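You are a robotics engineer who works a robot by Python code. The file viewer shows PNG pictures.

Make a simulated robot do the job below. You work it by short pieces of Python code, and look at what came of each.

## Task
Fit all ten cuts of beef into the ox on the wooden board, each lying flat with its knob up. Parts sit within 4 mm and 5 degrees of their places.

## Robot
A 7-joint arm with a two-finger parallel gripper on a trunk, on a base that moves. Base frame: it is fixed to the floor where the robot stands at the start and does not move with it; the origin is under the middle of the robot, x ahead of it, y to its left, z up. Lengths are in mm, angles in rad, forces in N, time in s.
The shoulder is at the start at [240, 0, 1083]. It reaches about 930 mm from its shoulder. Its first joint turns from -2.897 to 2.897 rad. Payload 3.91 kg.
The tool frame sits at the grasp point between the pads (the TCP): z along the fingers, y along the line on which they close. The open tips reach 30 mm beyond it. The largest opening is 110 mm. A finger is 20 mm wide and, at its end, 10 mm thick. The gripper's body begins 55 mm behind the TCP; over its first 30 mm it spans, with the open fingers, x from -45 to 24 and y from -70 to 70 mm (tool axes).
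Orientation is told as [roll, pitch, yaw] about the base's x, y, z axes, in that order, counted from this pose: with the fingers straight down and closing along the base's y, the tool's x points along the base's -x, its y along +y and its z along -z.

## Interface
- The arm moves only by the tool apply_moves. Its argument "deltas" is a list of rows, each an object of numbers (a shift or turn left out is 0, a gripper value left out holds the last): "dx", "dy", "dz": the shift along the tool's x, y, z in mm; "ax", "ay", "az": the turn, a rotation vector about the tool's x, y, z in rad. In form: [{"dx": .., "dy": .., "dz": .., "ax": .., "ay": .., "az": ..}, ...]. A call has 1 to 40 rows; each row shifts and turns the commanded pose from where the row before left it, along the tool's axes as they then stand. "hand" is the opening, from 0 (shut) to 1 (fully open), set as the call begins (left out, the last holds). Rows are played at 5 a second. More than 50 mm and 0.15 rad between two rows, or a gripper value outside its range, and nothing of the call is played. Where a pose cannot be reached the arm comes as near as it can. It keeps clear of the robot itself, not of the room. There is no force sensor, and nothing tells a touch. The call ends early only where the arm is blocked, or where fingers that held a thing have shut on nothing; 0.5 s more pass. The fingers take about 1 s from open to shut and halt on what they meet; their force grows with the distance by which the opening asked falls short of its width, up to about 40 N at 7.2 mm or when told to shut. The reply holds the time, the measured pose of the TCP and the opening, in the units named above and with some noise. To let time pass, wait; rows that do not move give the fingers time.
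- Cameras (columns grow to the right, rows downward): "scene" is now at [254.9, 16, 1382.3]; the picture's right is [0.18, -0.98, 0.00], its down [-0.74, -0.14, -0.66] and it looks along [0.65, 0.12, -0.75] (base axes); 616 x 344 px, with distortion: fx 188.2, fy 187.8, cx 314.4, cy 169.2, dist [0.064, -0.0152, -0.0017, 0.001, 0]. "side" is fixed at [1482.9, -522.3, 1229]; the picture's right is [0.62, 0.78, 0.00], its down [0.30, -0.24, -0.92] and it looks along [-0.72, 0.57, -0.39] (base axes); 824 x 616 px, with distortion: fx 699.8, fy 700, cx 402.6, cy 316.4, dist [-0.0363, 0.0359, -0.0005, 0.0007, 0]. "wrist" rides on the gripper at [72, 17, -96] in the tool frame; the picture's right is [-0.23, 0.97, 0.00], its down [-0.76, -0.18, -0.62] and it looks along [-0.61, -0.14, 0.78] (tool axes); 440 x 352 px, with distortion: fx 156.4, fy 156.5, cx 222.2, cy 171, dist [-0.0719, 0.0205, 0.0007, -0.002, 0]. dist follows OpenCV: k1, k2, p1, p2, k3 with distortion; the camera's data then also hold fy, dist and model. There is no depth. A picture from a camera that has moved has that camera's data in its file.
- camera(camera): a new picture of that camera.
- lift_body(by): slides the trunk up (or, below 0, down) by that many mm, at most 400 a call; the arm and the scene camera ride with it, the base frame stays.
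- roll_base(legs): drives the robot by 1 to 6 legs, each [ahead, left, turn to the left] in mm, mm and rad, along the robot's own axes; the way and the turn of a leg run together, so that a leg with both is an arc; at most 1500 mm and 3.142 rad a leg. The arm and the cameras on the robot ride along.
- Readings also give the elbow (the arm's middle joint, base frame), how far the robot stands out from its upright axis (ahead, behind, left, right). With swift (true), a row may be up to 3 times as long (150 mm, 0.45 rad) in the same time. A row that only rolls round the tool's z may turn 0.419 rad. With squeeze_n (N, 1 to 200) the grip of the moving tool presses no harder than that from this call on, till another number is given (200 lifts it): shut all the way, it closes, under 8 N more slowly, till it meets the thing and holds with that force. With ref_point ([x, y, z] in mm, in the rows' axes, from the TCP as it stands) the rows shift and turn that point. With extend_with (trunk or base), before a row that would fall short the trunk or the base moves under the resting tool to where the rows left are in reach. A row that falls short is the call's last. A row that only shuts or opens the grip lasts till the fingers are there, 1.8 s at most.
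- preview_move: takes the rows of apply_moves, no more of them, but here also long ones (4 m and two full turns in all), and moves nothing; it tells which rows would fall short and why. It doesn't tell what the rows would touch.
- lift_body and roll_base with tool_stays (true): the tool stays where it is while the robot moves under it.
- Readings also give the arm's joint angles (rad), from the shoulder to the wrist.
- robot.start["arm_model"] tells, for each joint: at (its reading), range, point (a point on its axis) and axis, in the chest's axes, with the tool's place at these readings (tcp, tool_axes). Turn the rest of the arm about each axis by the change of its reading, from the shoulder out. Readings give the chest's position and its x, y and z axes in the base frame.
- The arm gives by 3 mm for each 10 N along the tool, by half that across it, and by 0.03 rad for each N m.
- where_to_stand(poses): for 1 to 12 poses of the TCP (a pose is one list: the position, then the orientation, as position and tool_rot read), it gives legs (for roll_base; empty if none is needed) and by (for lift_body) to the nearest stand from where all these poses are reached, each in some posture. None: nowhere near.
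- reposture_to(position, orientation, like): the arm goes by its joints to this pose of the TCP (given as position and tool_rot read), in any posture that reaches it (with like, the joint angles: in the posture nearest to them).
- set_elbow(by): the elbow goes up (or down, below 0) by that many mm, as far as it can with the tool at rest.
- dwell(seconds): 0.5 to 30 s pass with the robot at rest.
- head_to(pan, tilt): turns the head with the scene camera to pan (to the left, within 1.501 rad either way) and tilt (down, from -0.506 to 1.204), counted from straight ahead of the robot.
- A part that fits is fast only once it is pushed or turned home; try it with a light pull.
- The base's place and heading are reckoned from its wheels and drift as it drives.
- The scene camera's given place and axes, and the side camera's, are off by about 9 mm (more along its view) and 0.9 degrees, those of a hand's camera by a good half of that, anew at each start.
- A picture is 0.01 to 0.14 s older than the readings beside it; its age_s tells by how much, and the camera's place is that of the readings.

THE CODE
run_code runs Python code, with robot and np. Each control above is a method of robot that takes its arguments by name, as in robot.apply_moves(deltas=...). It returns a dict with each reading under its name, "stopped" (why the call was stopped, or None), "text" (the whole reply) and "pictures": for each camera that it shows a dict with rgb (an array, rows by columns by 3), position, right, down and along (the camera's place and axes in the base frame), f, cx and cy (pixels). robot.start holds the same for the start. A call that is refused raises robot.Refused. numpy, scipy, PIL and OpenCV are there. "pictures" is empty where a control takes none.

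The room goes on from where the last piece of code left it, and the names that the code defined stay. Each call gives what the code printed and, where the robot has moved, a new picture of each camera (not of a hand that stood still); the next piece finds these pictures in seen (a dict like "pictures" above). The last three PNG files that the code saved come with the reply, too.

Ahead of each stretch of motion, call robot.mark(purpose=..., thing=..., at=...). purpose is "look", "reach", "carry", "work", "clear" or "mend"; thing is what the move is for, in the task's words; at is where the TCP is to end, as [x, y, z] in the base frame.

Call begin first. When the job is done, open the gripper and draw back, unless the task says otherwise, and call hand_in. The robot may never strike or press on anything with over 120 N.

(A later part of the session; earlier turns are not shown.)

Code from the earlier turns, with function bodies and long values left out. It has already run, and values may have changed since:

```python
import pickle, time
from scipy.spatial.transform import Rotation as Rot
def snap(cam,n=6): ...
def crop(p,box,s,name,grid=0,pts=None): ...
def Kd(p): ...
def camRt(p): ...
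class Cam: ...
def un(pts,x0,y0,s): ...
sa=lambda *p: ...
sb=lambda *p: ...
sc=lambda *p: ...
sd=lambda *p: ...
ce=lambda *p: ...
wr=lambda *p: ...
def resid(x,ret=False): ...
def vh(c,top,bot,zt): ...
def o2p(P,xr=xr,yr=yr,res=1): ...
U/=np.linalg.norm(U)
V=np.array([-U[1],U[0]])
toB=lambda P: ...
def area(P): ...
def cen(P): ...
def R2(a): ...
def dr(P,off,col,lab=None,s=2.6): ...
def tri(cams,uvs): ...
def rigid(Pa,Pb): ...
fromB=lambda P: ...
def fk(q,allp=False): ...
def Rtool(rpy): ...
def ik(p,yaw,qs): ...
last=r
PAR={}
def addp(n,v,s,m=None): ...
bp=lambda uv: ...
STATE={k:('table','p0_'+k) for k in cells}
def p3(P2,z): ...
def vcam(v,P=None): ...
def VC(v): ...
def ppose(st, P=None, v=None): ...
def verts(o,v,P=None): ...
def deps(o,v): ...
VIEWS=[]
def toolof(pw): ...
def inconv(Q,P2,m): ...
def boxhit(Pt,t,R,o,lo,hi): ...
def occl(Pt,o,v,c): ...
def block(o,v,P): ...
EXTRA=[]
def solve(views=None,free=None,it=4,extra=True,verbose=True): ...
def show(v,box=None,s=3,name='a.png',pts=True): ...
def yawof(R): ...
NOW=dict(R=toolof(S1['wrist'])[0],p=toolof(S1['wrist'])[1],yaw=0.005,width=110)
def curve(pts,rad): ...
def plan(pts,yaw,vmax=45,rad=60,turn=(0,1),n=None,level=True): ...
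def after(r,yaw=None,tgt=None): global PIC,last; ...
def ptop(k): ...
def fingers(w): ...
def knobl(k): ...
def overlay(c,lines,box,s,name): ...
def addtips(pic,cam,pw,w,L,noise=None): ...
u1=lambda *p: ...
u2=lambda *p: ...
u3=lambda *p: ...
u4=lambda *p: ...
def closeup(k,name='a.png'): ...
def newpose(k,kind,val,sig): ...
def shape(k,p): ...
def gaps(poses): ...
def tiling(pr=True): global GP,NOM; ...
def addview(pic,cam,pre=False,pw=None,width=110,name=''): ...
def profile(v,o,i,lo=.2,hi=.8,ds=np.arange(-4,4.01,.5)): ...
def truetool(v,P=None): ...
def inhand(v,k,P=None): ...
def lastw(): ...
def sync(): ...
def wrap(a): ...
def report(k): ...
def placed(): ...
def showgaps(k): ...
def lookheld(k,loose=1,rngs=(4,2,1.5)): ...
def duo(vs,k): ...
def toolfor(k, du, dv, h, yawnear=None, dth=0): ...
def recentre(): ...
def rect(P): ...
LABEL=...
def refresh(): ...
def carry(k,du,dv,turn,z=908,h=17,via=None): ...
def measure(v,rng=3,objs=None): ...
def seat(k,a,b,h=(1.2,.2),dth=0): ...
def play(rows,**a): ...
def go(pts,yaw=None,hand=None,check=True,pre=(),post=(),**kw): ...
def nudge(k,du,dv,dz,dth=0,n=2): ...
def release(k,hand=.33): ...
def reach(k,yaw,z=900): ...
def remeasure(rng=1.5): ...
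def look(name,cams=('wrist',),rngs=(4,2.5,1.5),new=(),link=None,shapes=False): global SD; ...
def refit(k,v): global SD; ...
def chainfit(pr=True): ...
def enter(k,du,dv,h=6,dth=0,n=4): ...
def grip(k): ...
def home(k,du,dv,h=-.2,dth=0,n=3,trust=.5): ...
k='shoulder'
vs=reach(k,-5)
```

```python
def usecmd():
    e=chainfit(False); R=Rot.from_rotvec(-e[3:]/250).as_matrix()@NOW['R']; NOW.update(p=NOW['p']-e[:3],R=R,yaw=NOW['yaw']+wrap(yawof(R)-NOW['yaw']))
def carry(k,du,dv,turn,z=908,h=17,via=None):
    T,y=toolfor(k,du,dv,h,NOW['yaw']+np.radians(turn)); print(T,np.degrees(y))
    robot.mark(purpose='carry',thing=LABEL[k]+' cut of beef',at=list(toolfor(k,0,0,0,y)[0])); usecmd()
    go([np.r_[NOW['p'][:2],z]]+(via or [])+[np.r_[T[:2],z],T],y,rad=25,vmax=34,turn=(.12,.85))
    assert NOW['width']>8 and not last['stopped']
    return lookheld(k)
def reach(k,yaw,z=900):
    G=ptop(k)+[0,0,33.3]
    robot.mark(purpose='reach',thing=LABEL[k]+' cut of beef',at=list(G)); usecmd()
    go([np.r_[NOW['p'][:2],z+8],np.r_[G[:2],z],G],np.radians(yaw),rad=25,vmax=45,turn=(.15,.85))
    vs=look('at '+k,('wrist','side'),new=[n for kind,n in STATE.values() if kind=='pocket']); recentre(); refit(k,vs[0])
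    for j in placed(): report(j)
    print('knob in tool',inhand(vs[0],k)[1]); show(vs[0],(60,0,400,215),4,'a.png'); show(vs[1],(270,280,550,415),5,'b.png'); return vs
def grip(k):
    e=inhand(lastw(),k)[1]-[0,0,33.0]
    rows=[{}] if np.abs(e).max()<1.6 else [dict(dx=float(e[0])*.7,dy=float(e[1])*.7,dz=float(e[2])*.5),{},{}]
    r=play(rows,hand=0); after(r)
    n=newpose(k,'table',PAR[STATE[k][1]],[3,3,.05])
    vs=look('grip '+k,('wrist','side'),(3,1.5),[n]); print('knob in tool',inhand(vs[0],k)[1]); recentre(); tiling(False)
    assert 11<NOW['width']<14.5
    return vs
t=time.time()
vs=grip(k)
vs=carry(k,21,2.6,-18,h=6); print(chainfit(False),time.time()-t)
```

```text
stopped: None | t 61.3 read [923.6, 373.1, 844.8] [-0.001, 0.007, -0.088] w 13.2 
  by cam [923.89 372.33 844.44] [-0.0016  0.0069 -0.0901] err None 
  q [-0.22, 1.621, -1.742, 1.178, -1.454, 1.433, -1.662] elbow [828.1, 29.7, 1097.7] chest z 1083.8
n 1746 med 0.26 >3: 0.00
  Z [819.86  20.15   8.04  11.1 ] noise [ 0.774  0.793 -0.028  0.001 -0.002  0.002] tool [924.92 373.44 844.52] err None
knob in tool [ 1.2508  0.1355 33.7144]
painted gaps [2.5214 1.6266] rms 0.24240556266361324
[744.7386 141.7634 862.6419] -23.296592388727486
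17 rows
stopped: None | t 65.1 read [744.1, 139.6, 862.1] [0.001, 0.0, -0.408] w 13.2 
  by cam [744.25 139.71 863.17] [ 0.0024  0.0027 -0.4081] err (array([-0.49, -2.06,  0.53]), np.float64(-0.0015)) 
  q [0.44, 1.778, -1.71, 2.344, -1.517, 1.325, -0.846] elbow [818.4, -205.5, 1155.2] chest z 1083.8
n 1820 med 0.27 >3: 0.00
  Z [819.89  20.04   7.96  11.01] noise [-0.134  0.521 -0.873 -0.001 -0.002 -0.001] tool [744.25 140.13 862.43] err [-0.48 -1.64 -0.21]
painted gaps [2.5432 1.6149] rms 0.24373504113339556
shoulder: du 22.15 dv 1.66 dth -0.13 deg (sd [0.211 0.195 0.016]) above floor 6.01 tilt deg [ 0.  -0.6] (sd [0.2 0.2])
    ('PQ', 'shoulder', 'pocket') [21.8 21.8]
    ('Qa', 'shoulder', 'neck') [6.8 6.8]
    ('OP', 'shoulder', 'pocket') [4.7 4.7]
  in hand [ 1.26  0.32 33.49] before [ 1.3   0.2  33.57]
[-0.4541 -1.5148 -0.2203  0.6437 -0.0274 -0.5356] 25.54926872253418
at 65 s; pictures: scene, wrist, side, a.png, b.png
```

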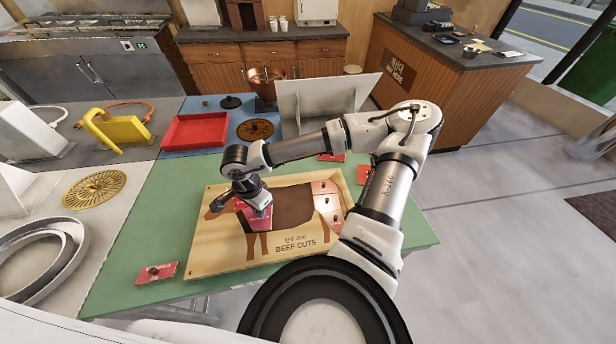

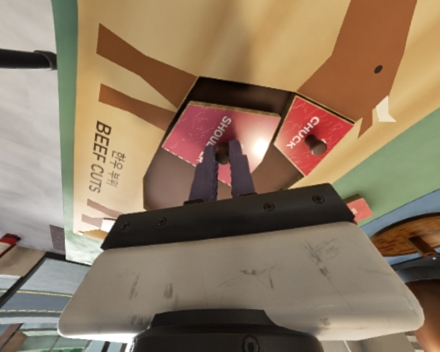

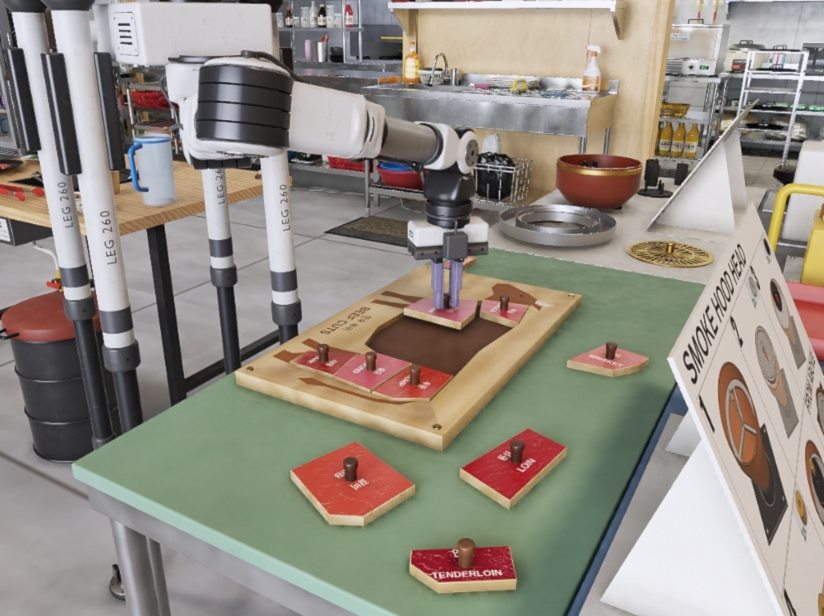

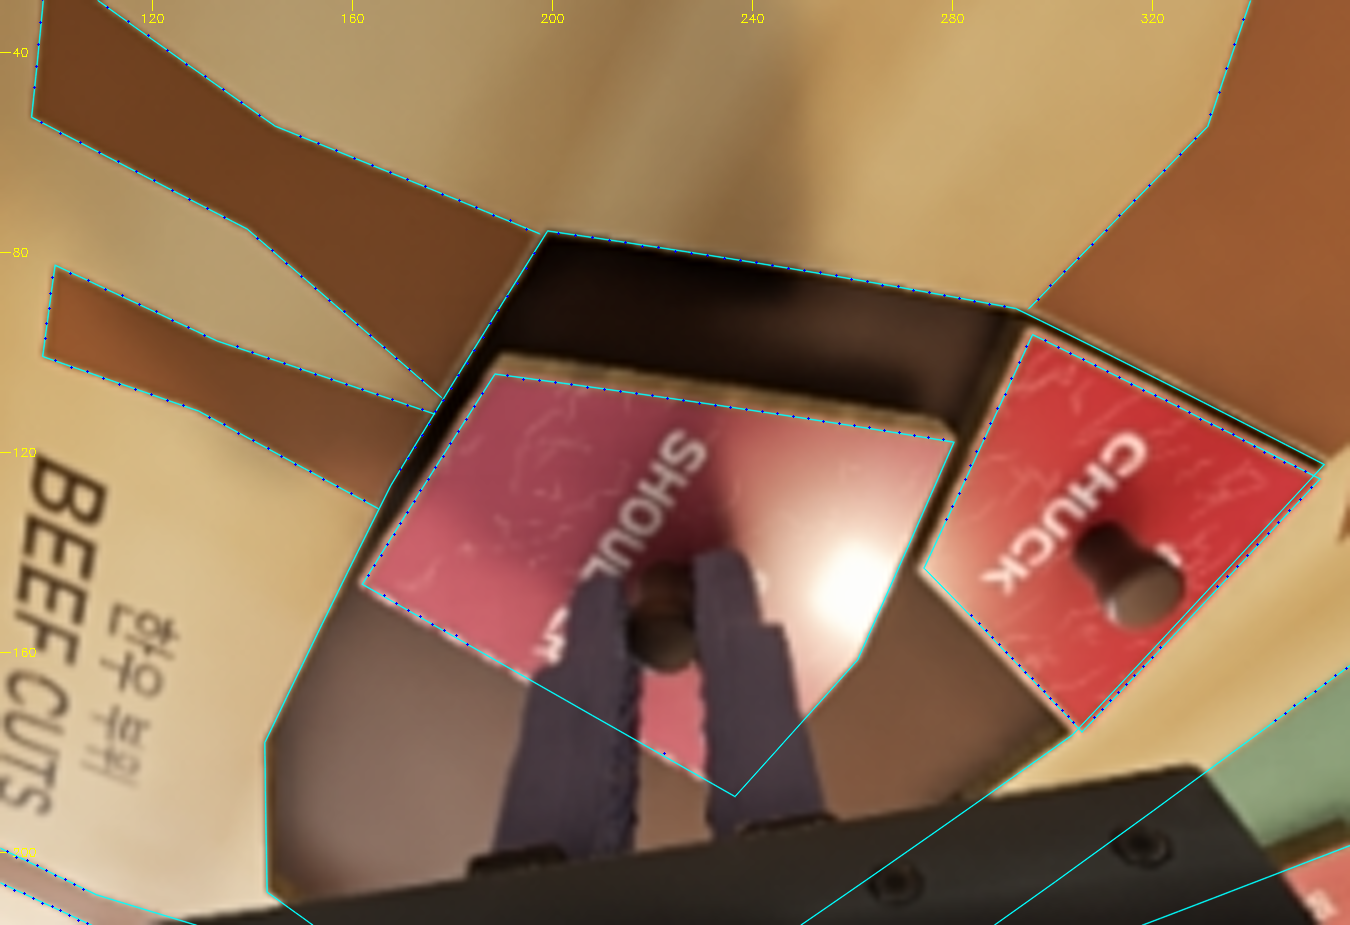

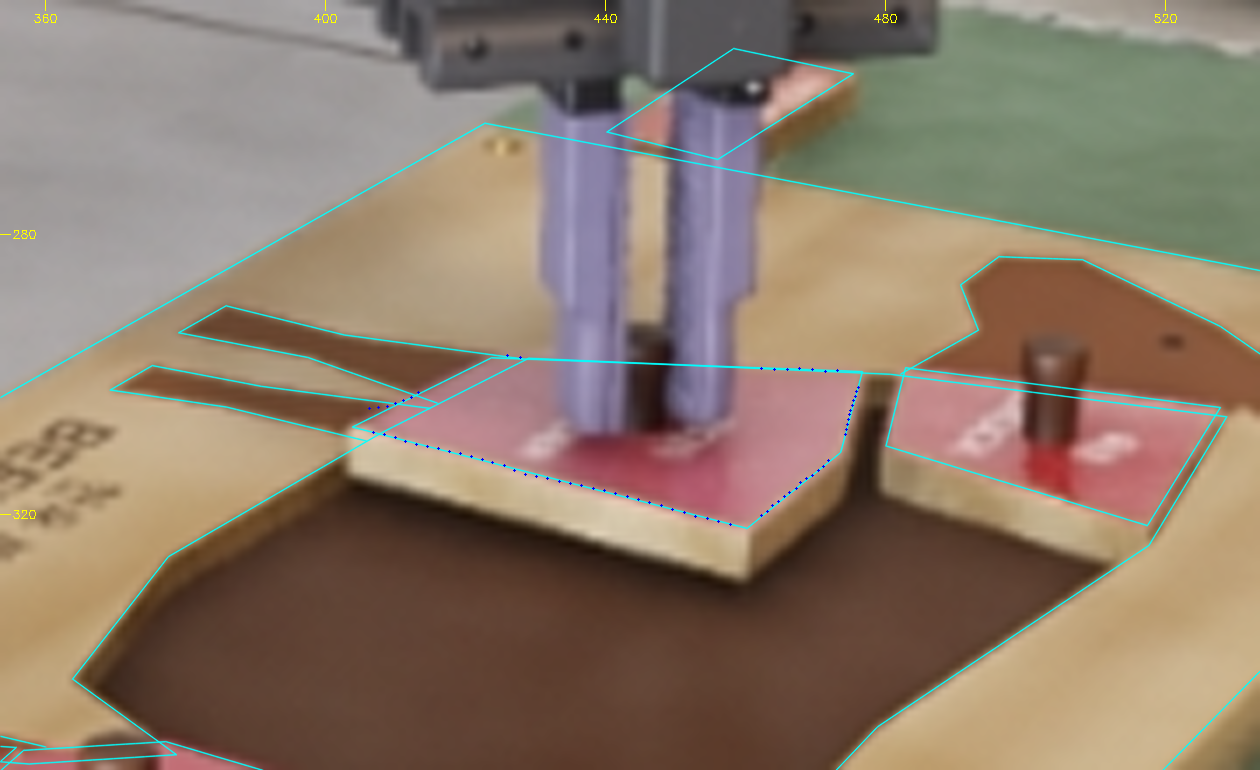

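```python
vs=home(k,-1.8,-1.3,h=.3,n=6); print(chainfit(False))
```

```text
6 rows
stopped: None | t 66.4 read [731.8, 160.0, 856.7] [0.001, -0.003, -0.406] w 13.2 
  by cam [733.01 161.31 856.11] [ 0.0028 -0.0035 -0.4081] err (array([ 0.48,  0.72, -0.51]), np.float64(-0.0016)) 
  q [0.361, 1.77, -1.726, 2.327, -1.534, 1.325, -0.784] elbow [828.5, -177.2, 1149.5] chest z 1083.8
n 1890 med 0.27 >3: 0.00
  Z [819.87  20.01   7.96  10.99] noise [ 0.273 -0.641  0.695 -0.001 -0.001  0.   ] tool [733.38 160.61 856.88] err [0.85 0.03 0.27]
painted gaps [2.5701 1.6228] rms 0.2447929582250388
shoulder: du -0.77 dv -0.83 dth 0.17 deg (sd [0.208 0.2   0.016]) above floor 0.63 tilt deg [ 0.1 -0.7] (sd [0.2 0.2])
    ('PQ', 'shoulder', 'pocket') [-0.  -0.2]
    ('Qa', 'shoulder', 'neck') [1.9 1.3]
    ('OP', 'shoulder', 'pocket') [ 0.  -0.3]
  in hand [ 1.3   0.4  33.34] before [ 1.27  0.29 33.51]
[ 0.4251 -1.4001  0.1387  0.1228 -1.26   -0.8954]
at 66 s; pictures: scene, wrist, side, a.png, b.png
```

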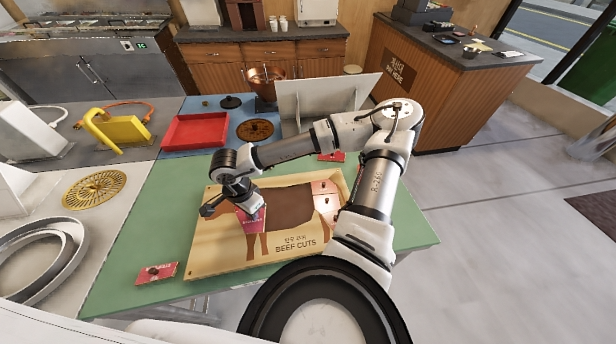

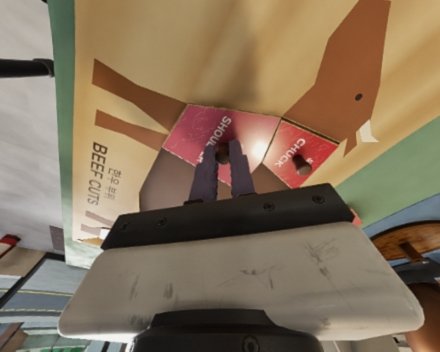

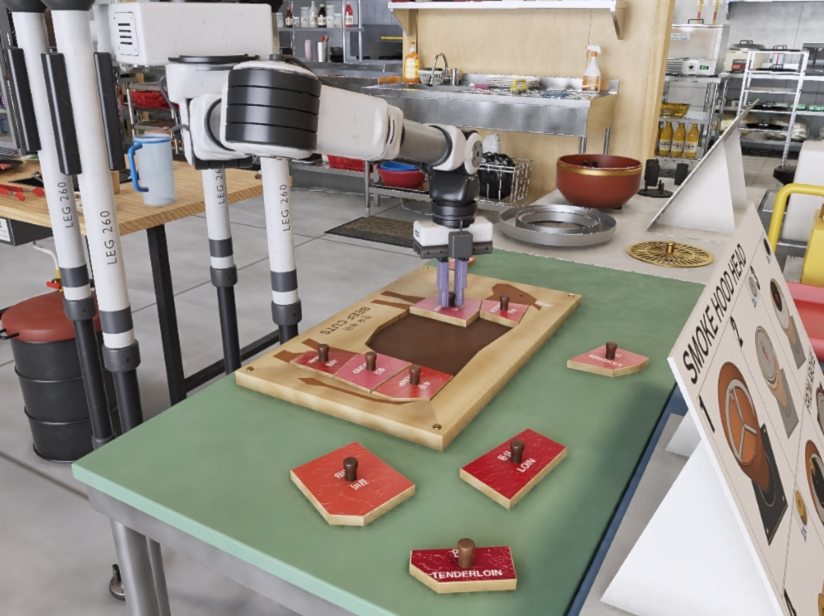

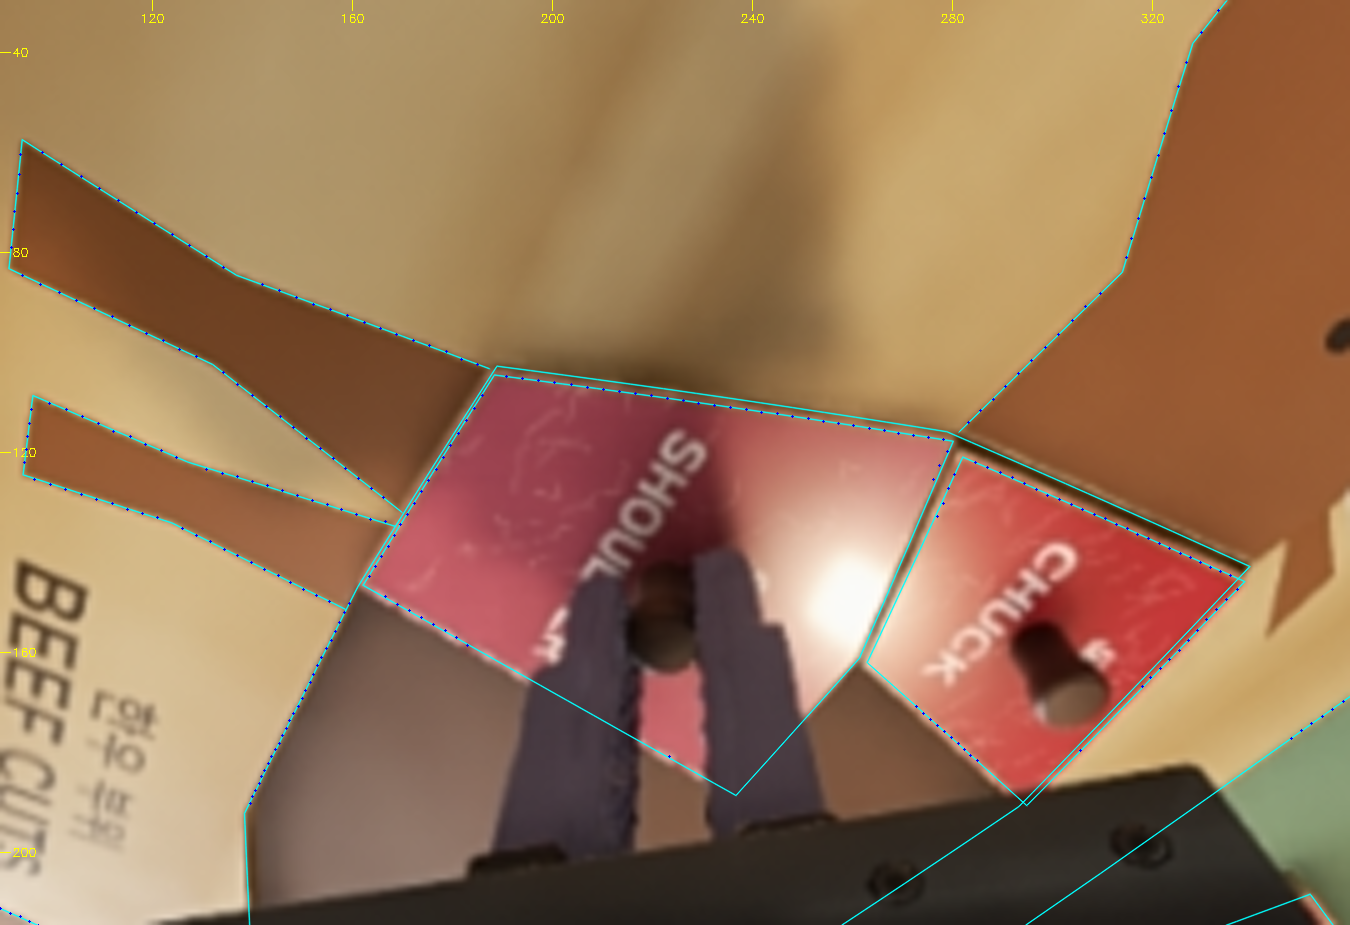

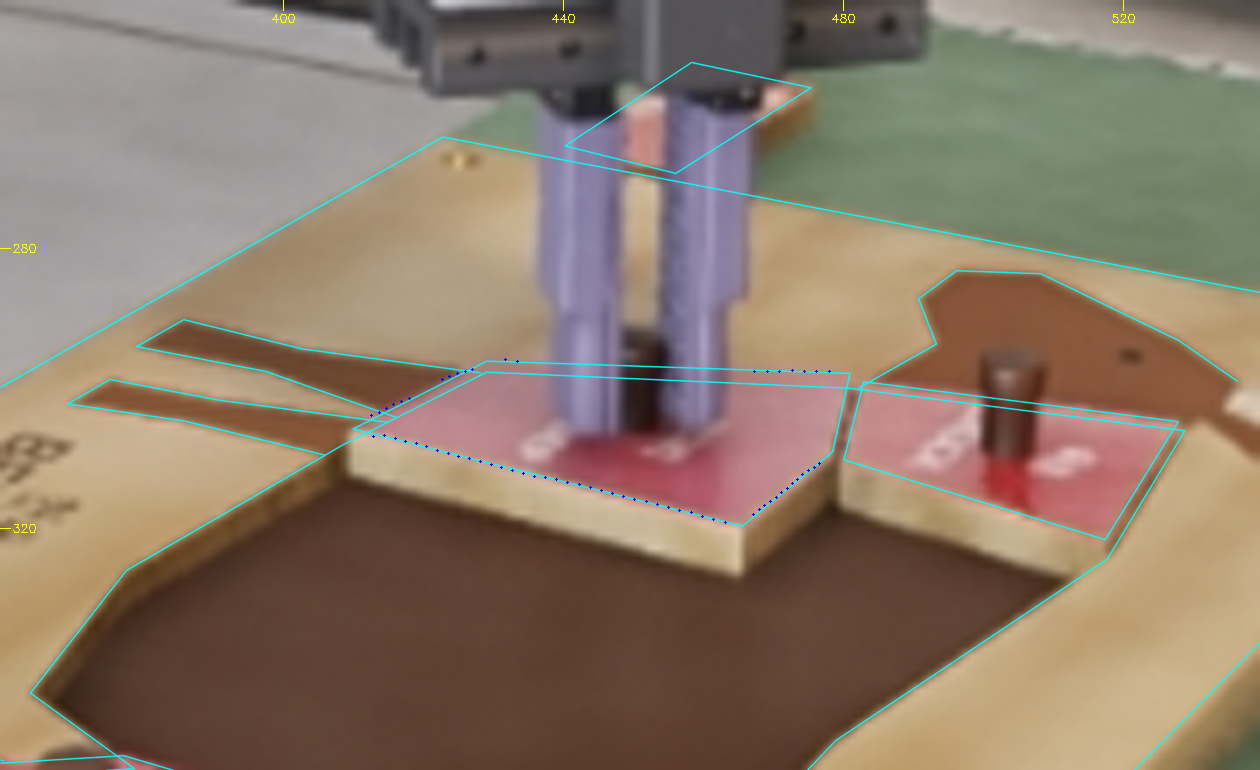

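```python
vs=release(k)
k='rib'; vs=reach(k,-22,z=905)
```

```text
stopped: None | t 67.2 read [730.9, 160.8, 858.3] [0.001, -0.003, -0.406] w 36.4 
  by cam [730.45 160.7  857.17] [ 0.0025 -0.003  -0.4081] err None 
  q [0.358, 1.77, -1.726, 2.33, -1.534, 1.323, -0.777] elbow [829.6, -175.6, 1150.1] chest z 1083.8
n 1984 med 0.28 >3: 0.00
  Z [819.88  20.02   7.97  10.99] noise [ 0.565  0.637 -0.324 -0.    -0.002  0.   ] tool [731.25 161.36 856.98] err None
painted gaps [2.5581 1.6545] rms 0.24260374487138736
round: du -0.07 dv -2.88 dth 0.49 deg (sd [0.256 0.244 0.017])
shank: du -0.93 dv -1.45 dth 1.02 deg (sd [0.393 0.309 0.017])
shoulder: du -0.64 dv -0.68 dth -0.01 deg (sd [0.199 0.202 0.016])
rump: du 0.10 dv 0.19 dth 0.61 deg (sd [0.211 0.237 0.017])
neck: du 0.77 dv 0.45 dth -0.16 deg (sd [0.213 0.209 0.017])
    ('PQ', 'shoulder', 'pocket') [0.1 0.1]
    ('Qa', 'shoulder', 'neck') [1.8 1.2]
    ('OP', 'shoulder', 'pocket') [ 0.1 -0. ]
18 rows
stopped: None | t 71.1 read [995.1, -204.4, 842.7] [0.0, -0.001, -0.388] w 36.4 
  by cam [ 996.86 -206.38  843.7 ] [ 0.0006 -0.0001 -0.3866] err (array([ 1.38, -1.23, -0.45]), np.float64(-0.0026)) 
  q [1.075, 1.639, -1.721, 1.707, -1.524, 1.412, -2.128] elbow [690.6, -387.8, 1103.5] chest z 1084.4
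n 2006 med 0.28 >3: 0.00
  Z [819.87  20.     7.96  10.98] noise [ 0.226  0.775 -0.192  0.     0.001 -0.002] tool [ 996.94 -205.68  843.45] err [ 1.46 -0.53 -0.7 ]
n 1990 med 0.28 >3: 0.00
painted gaps [2.5614 1.656 ] rms 0.2430367845315565
round: du -0.08 dv -2.90 dth 0.49 deg (sd [0.255 0.243 0.017])
shank: du -0.93 dv -1.45 dth 1.02 deg (sd [0.392 0.308 0.017])
shoulder: du -0.63 dv -0.70 dth -0.05 deg (sd [0.198 0.201 0.016])
rump: du 0.08 dv 0.18 dth 0.60 deg (sd [0.209 0.235 0.017])
neck: du 0.76 dv 0.54 dth -0.07 deg (sd [0.205 0.202 0.017])
knob in tool [ 1.4668 -0.1325 32.5999]
at 71 s; pictures: scene, wrist, side, a.png, b.png
```

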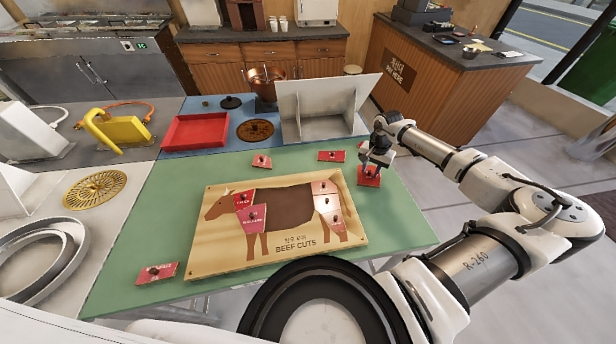

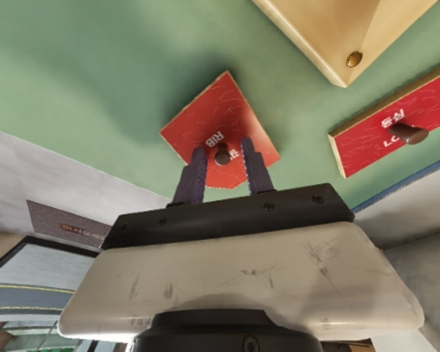

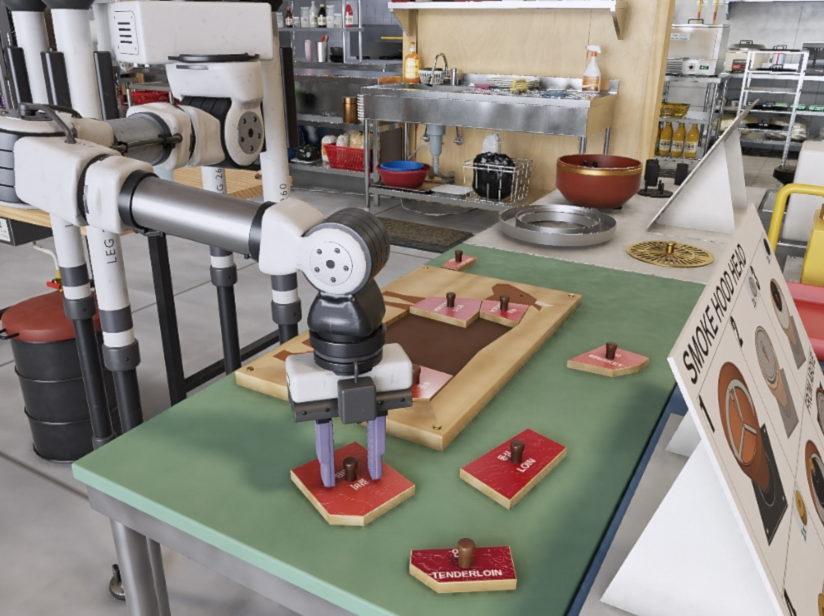

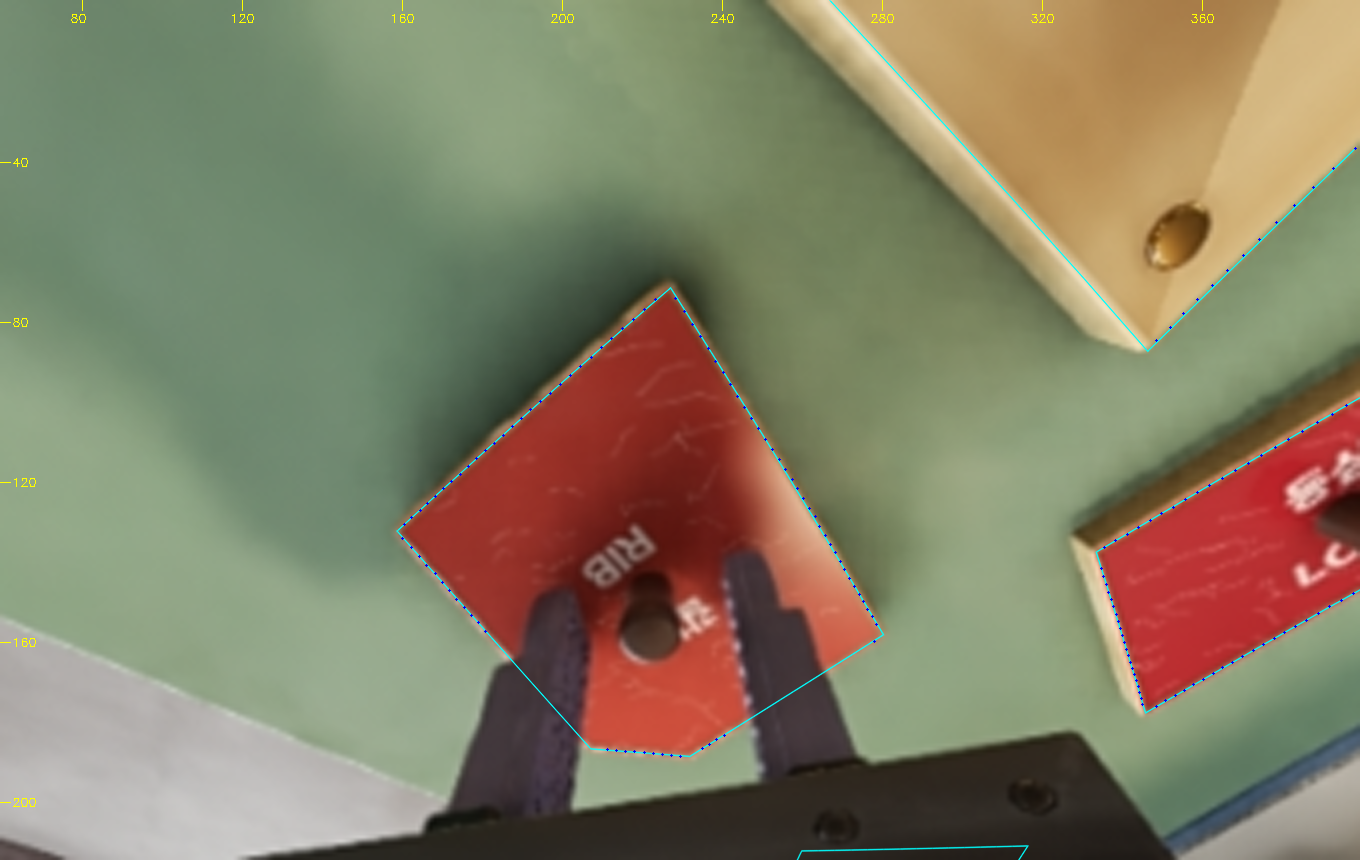

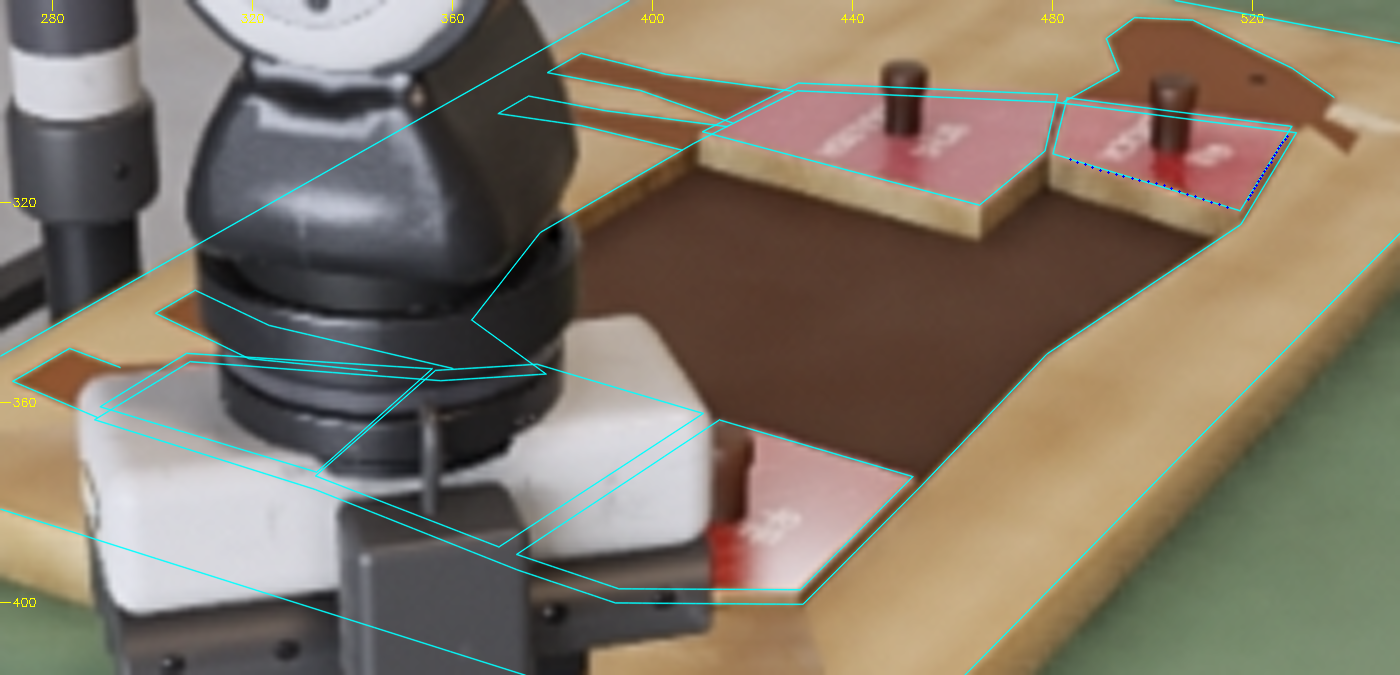

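```python
def tie(n,m,s): EXTRA.append(([n,m],lambda P,n=n,m=m:(P[m][:3]-P[n][:3])/[s,s,s/50]))
for j in ('shank','round','rump'):
    ns=list(dict.fromkeys(v['state'][j][1] for v in VIEWS if j in v['state'] and v['state'][j][0]=='pocket'))[(j=='shank'):]
    for a,b in zip(ns,ns[1:]): tie(a,b,.02)
def refresh(js):
    new=[]
    for j in js:
        n=STATE[j][1]; m=newpose(j,'pocket',PAR[n][:3],[5,5,.1]); new.append(m); tie(n,m,.8)
    return new
def release(k,touched=(),hand=.33):
    robot.mark(purpose='clear',thing=LABEL[k]+' cut of beef',at=list(NOW['p']))
    r=play([{}],hand=hand); after(r)
    vs=look('released '+k,('wrist','side'),(2,1.5),refresh([k]+list(touched))); recentre(); tiling(False)
    report(k); showgaps(k); duo(vs,k); return vs
def lookheld(k,loose=1,rngs=(4,2,1.5),touched=()):
    pv=lastw(); Rh,ph=inhand(pv,k); R=NOW['R']@Rh; p=NOW['p']+NOW['R']@ph
    th=np.arctan2(R[1,0],R[0,0]); tv=Rot.from_matrix(R@Rot.from_rotvec([0,0,-th]).as_matrix()).as_rotvec()
    new=[newpose(k,'free',[p[0],p[1],th,p[2],tv[0],tv[1]],[10,10,.2,10,.2,.2])]+refresh(touched)
    def link(v):
        def f(P):
            R1,p1=inhand(pv,k,P); R2_,p2=inhand(v,k,P); g=np.array([0,0,16.])
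            return np.r_[((p2+R2_@g)-(p1+R1@g))/[.2,.12,.2],Rot.from_matrix(R2_@R1.T).as_rotvec()/[.005,.008,.008]]/loose
        EXTRA.append((['Z','wrist',pv['noise'],v['noise'],pv['state'][k][1],v['state'][k][1]],f))
    vs=look('held '+k,('wrist','side'),rngs,new,link); tiling(False)
    for j in list(touched)+[k]: report(j)
    showgaps(k); print('  in hand',inhand(vs[0],k)[1].round(2),'before',inhand(pv,k)[1].round(2)); e=chainfit(False); print('  lag u,v,z',(e[:2]@U).round(2),(e[:2]@V).round(2),e[2].round(2))
    duo(vs,k); return vs
def home(k,du,dv,h=.3,dth=0,n=3,trust=.5,touched=()):
    p=PAR[STATE[k][1]]; Z=PAR['Z']; d=np.r_[NOM[k][:2]+du*U+dv*V-p[:2],Z[0]-Z[2]+Z[3]+h-p[3]]+trust*chainfit(False)[:3]
    T=NOW['p']+d; robot.mark(purpose='work',thing=LABEL[k]+' cut of beef',at=list(T))
    go([NOW['p']+d*[.3,.3,.85],T],NOW['yaw']+wrap(NOM[k][2]+np.radians(dth)-p[2]),n=n,rad=2.5,level=False); return lookheld(k,2,(2.5,1.5),touched)
vs=grip(k)
vs=carry(k,7,10,17,z=910,h=6)
```

```text
stopped: None | t 72.1 read [995.1, -204.4, 842.8] [0.002, -0.001, -0.383] w 13.6 
  by cam [ 996.82 -206.23  843.76] [ 0.0027 -0.0001 -0.3824] err None 
  q [1.077, 1.639, -1.721, 1.707, -1.524, 1.412, -2.131] elbow [687.2, -383.2, 1102.2] chest z 1084.4
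n 2016 med 0.28 >3: 0.00
  Z [819.87  20.03   7.96  11.01] noise [ 0.142  0.443 -0.171  0.     0.001 -0.001] tool [ 996.82 -205.83  843.52] err None
knob in tool [ 1.3482  0.2873 32.6658]
painted gaps [2.5554 1.6702] rms 0.23914816168549247
[772.3698  79.3951 861.5832] -6.087159142695678
20 rows
stopped: None | t 76.6 read [770.0, 76.0, 860.1] [-0.002, -0.001, -0.107] w 13.6 
  by cam [772.2   75.08 861.33] [-0.0014 -0.0001 -0.109 ] err (array([-0.17, -4.32, -0.25]), np.float64(-0.0028)) 
  q [0.665, 1.737, -1.696, 2.389, -1.548, 1.367, -1.318] elbow [786.4, -276.6, 1138.3] chest z 1083.0
n 2088 med 0.29 >3: 0.00
  Z [819.89  20.01   7.95  10.99] noise [-0.629  0.905 -0.447  0.    -0.001  0.001] tool [771.68  76.08 860.94] err [-0.69 -3.32 -0.64]
painted gaps [2.5791 1.6608] rms 0.23763515702248444
rib: du 9.99 dv 8.35 dth -0.12 deg (sd [0.169 0.173 0.016]) above floor 5.25 tilt deg [-0.2 -0.2] (sd [0.2 0.1])
    ('NO', 'rib', 'pocket') [ 9.6 10. ]
    ('Ob', 'rib', 'shoulder') [10.9 11.2]
  in hand [ 1.08  0.29 32.77] before [ 1.3   0.31 32.69]
  lag u,v,z 2.69 -1.78 -0.62
at 77 s; pictures: scene, wrist, side, a.png, b.png
```

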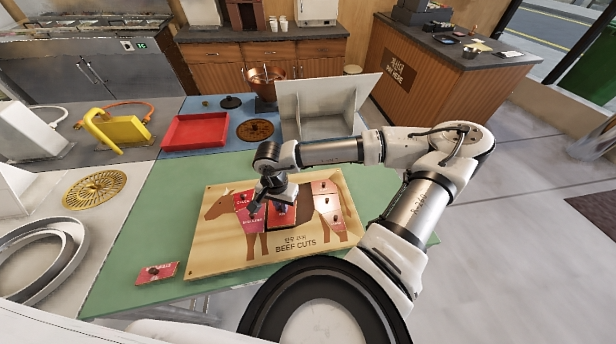

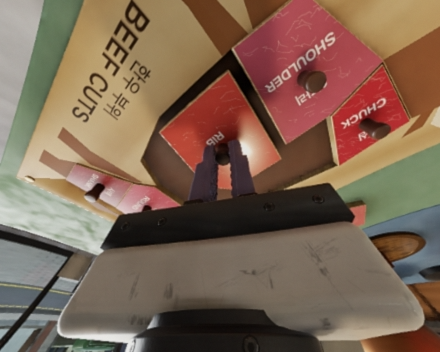

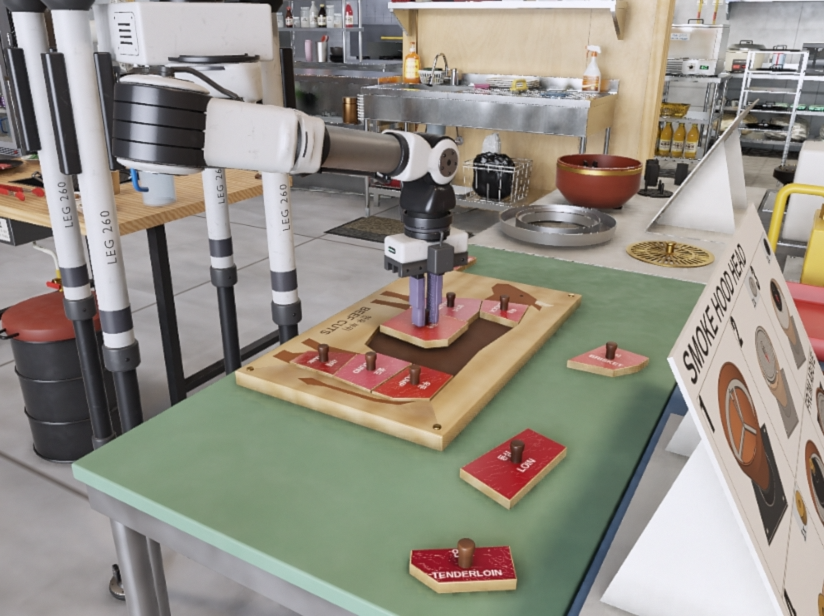

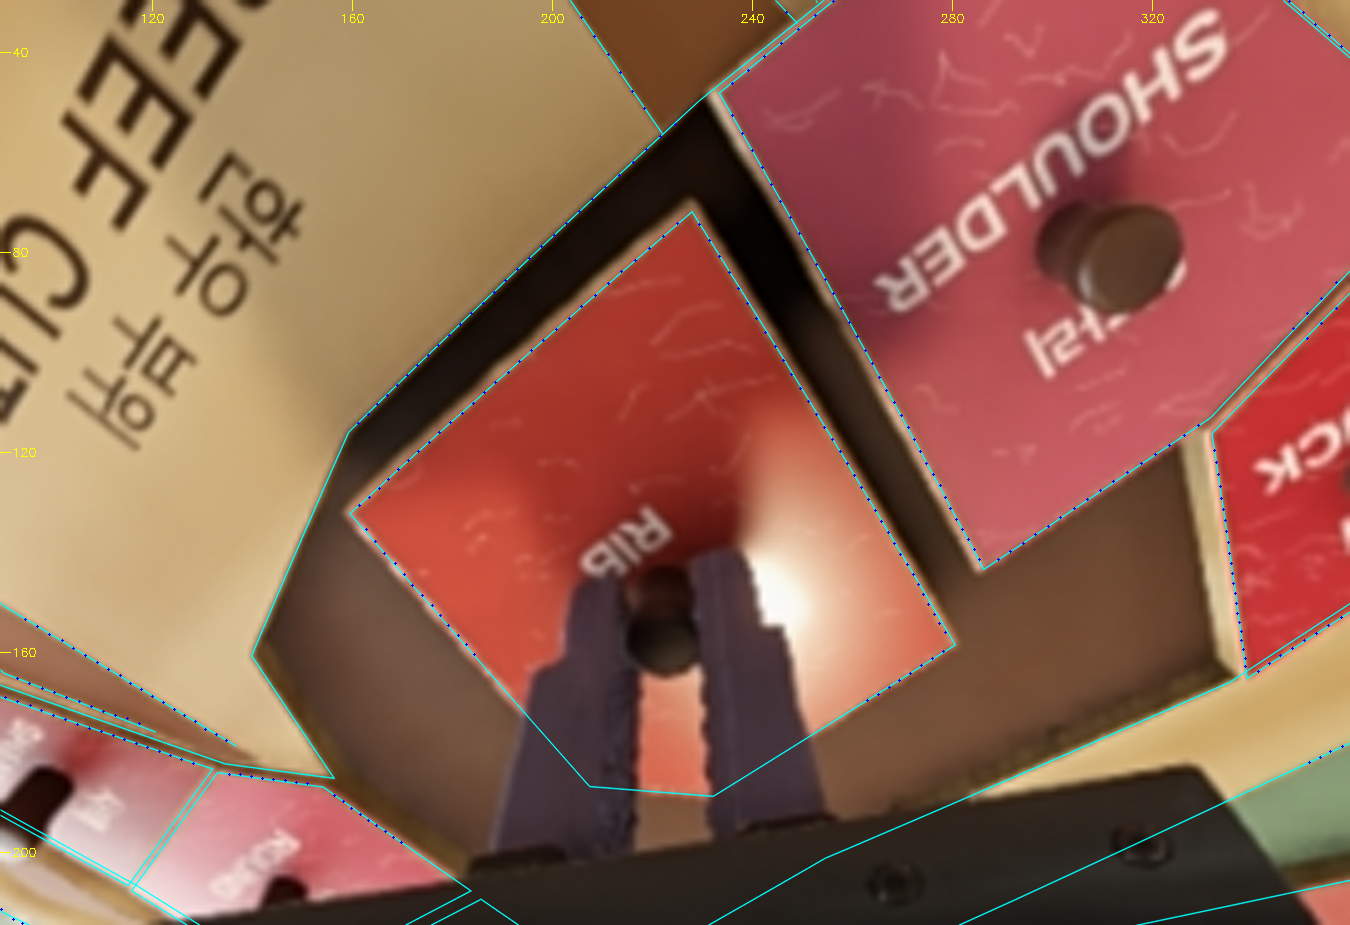

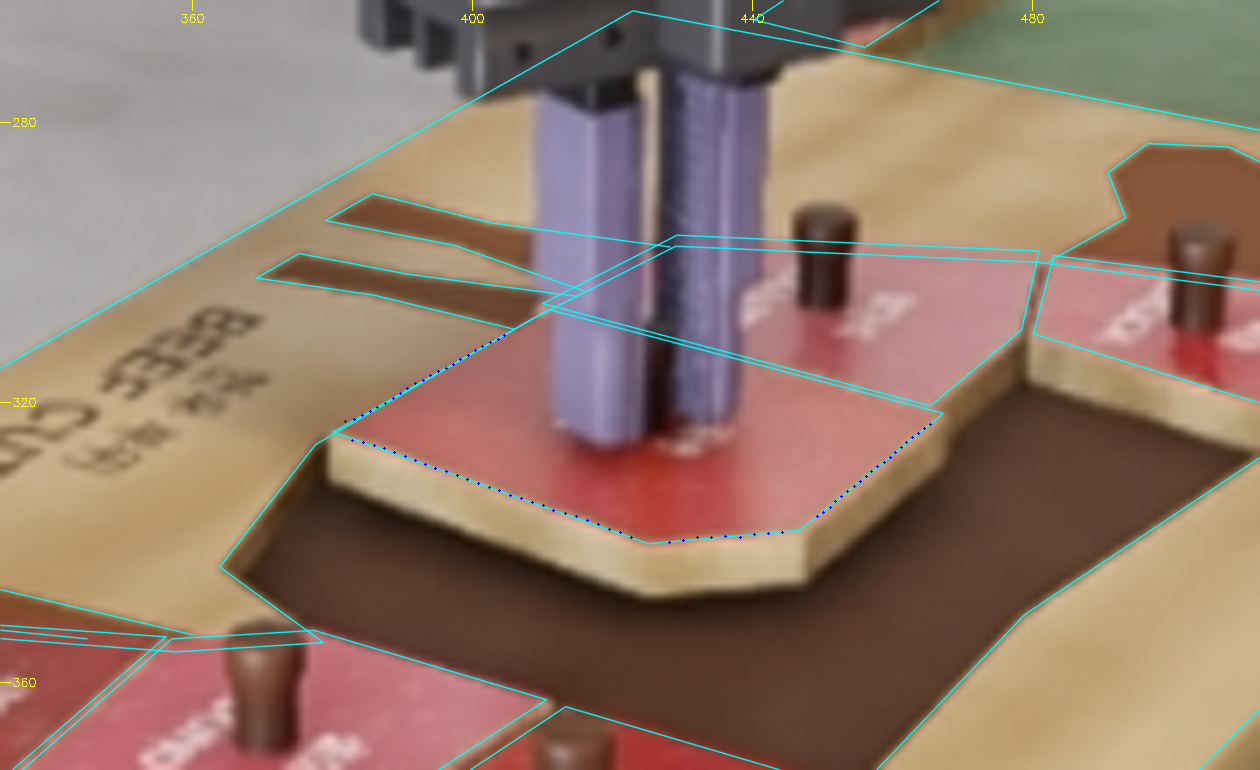

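```python
vs=home(k,-2.4,-1.8,n=5,trust=.6)
```

```text
5 rows
stopped: None | t 77.8 read [757.6, 83.1, 855.9] [-0.001, -0.003, -0.107] w 13.6 
  by cam [758.51  83.17 856.08] [-0.0008 -0.0051 -0.1078] err (array([1.2 , 1.15, 0.46]), np.float64(-0.0017)) 
  q [0.634, 1.733, -1.709, 2.412, -1.569, 1.361, -1.262] elbow [790.4, -267.2, 1138.3] chest z 1083.0
n 2158 med 0.30 >3: 0.00
  Z [819.89  20.     7.96  10.98] noise [ 0.206  0.03  -0.143  0.    -0.001 -0.   ] tool [758.8   83.21 855.99] err [1.49 1.19 0.37]
painted gaps [2.5747 1.6695] rms 0.23242013678165802
rib: du -1.36 dv -0.84 dth 0.16 deg (sd [0.175 0.198 0.016]) above floor 0.15 tilt deg [ 0.2 -0.2] (sd [0.2 0.2])
    ('NO', 'rib', 'pocket') [0.1 0.1]
    ('Ob', 'rib', 'shoulder') [0.5 0.3]
  in hand [ 1.08  0.38 32.92] before [ 1.08  0.29 32.77]
  lag u,v,z 2.02 0.07 -0.25
at 78 s; pictures: scene, wrist, side, a.png, b.png
```

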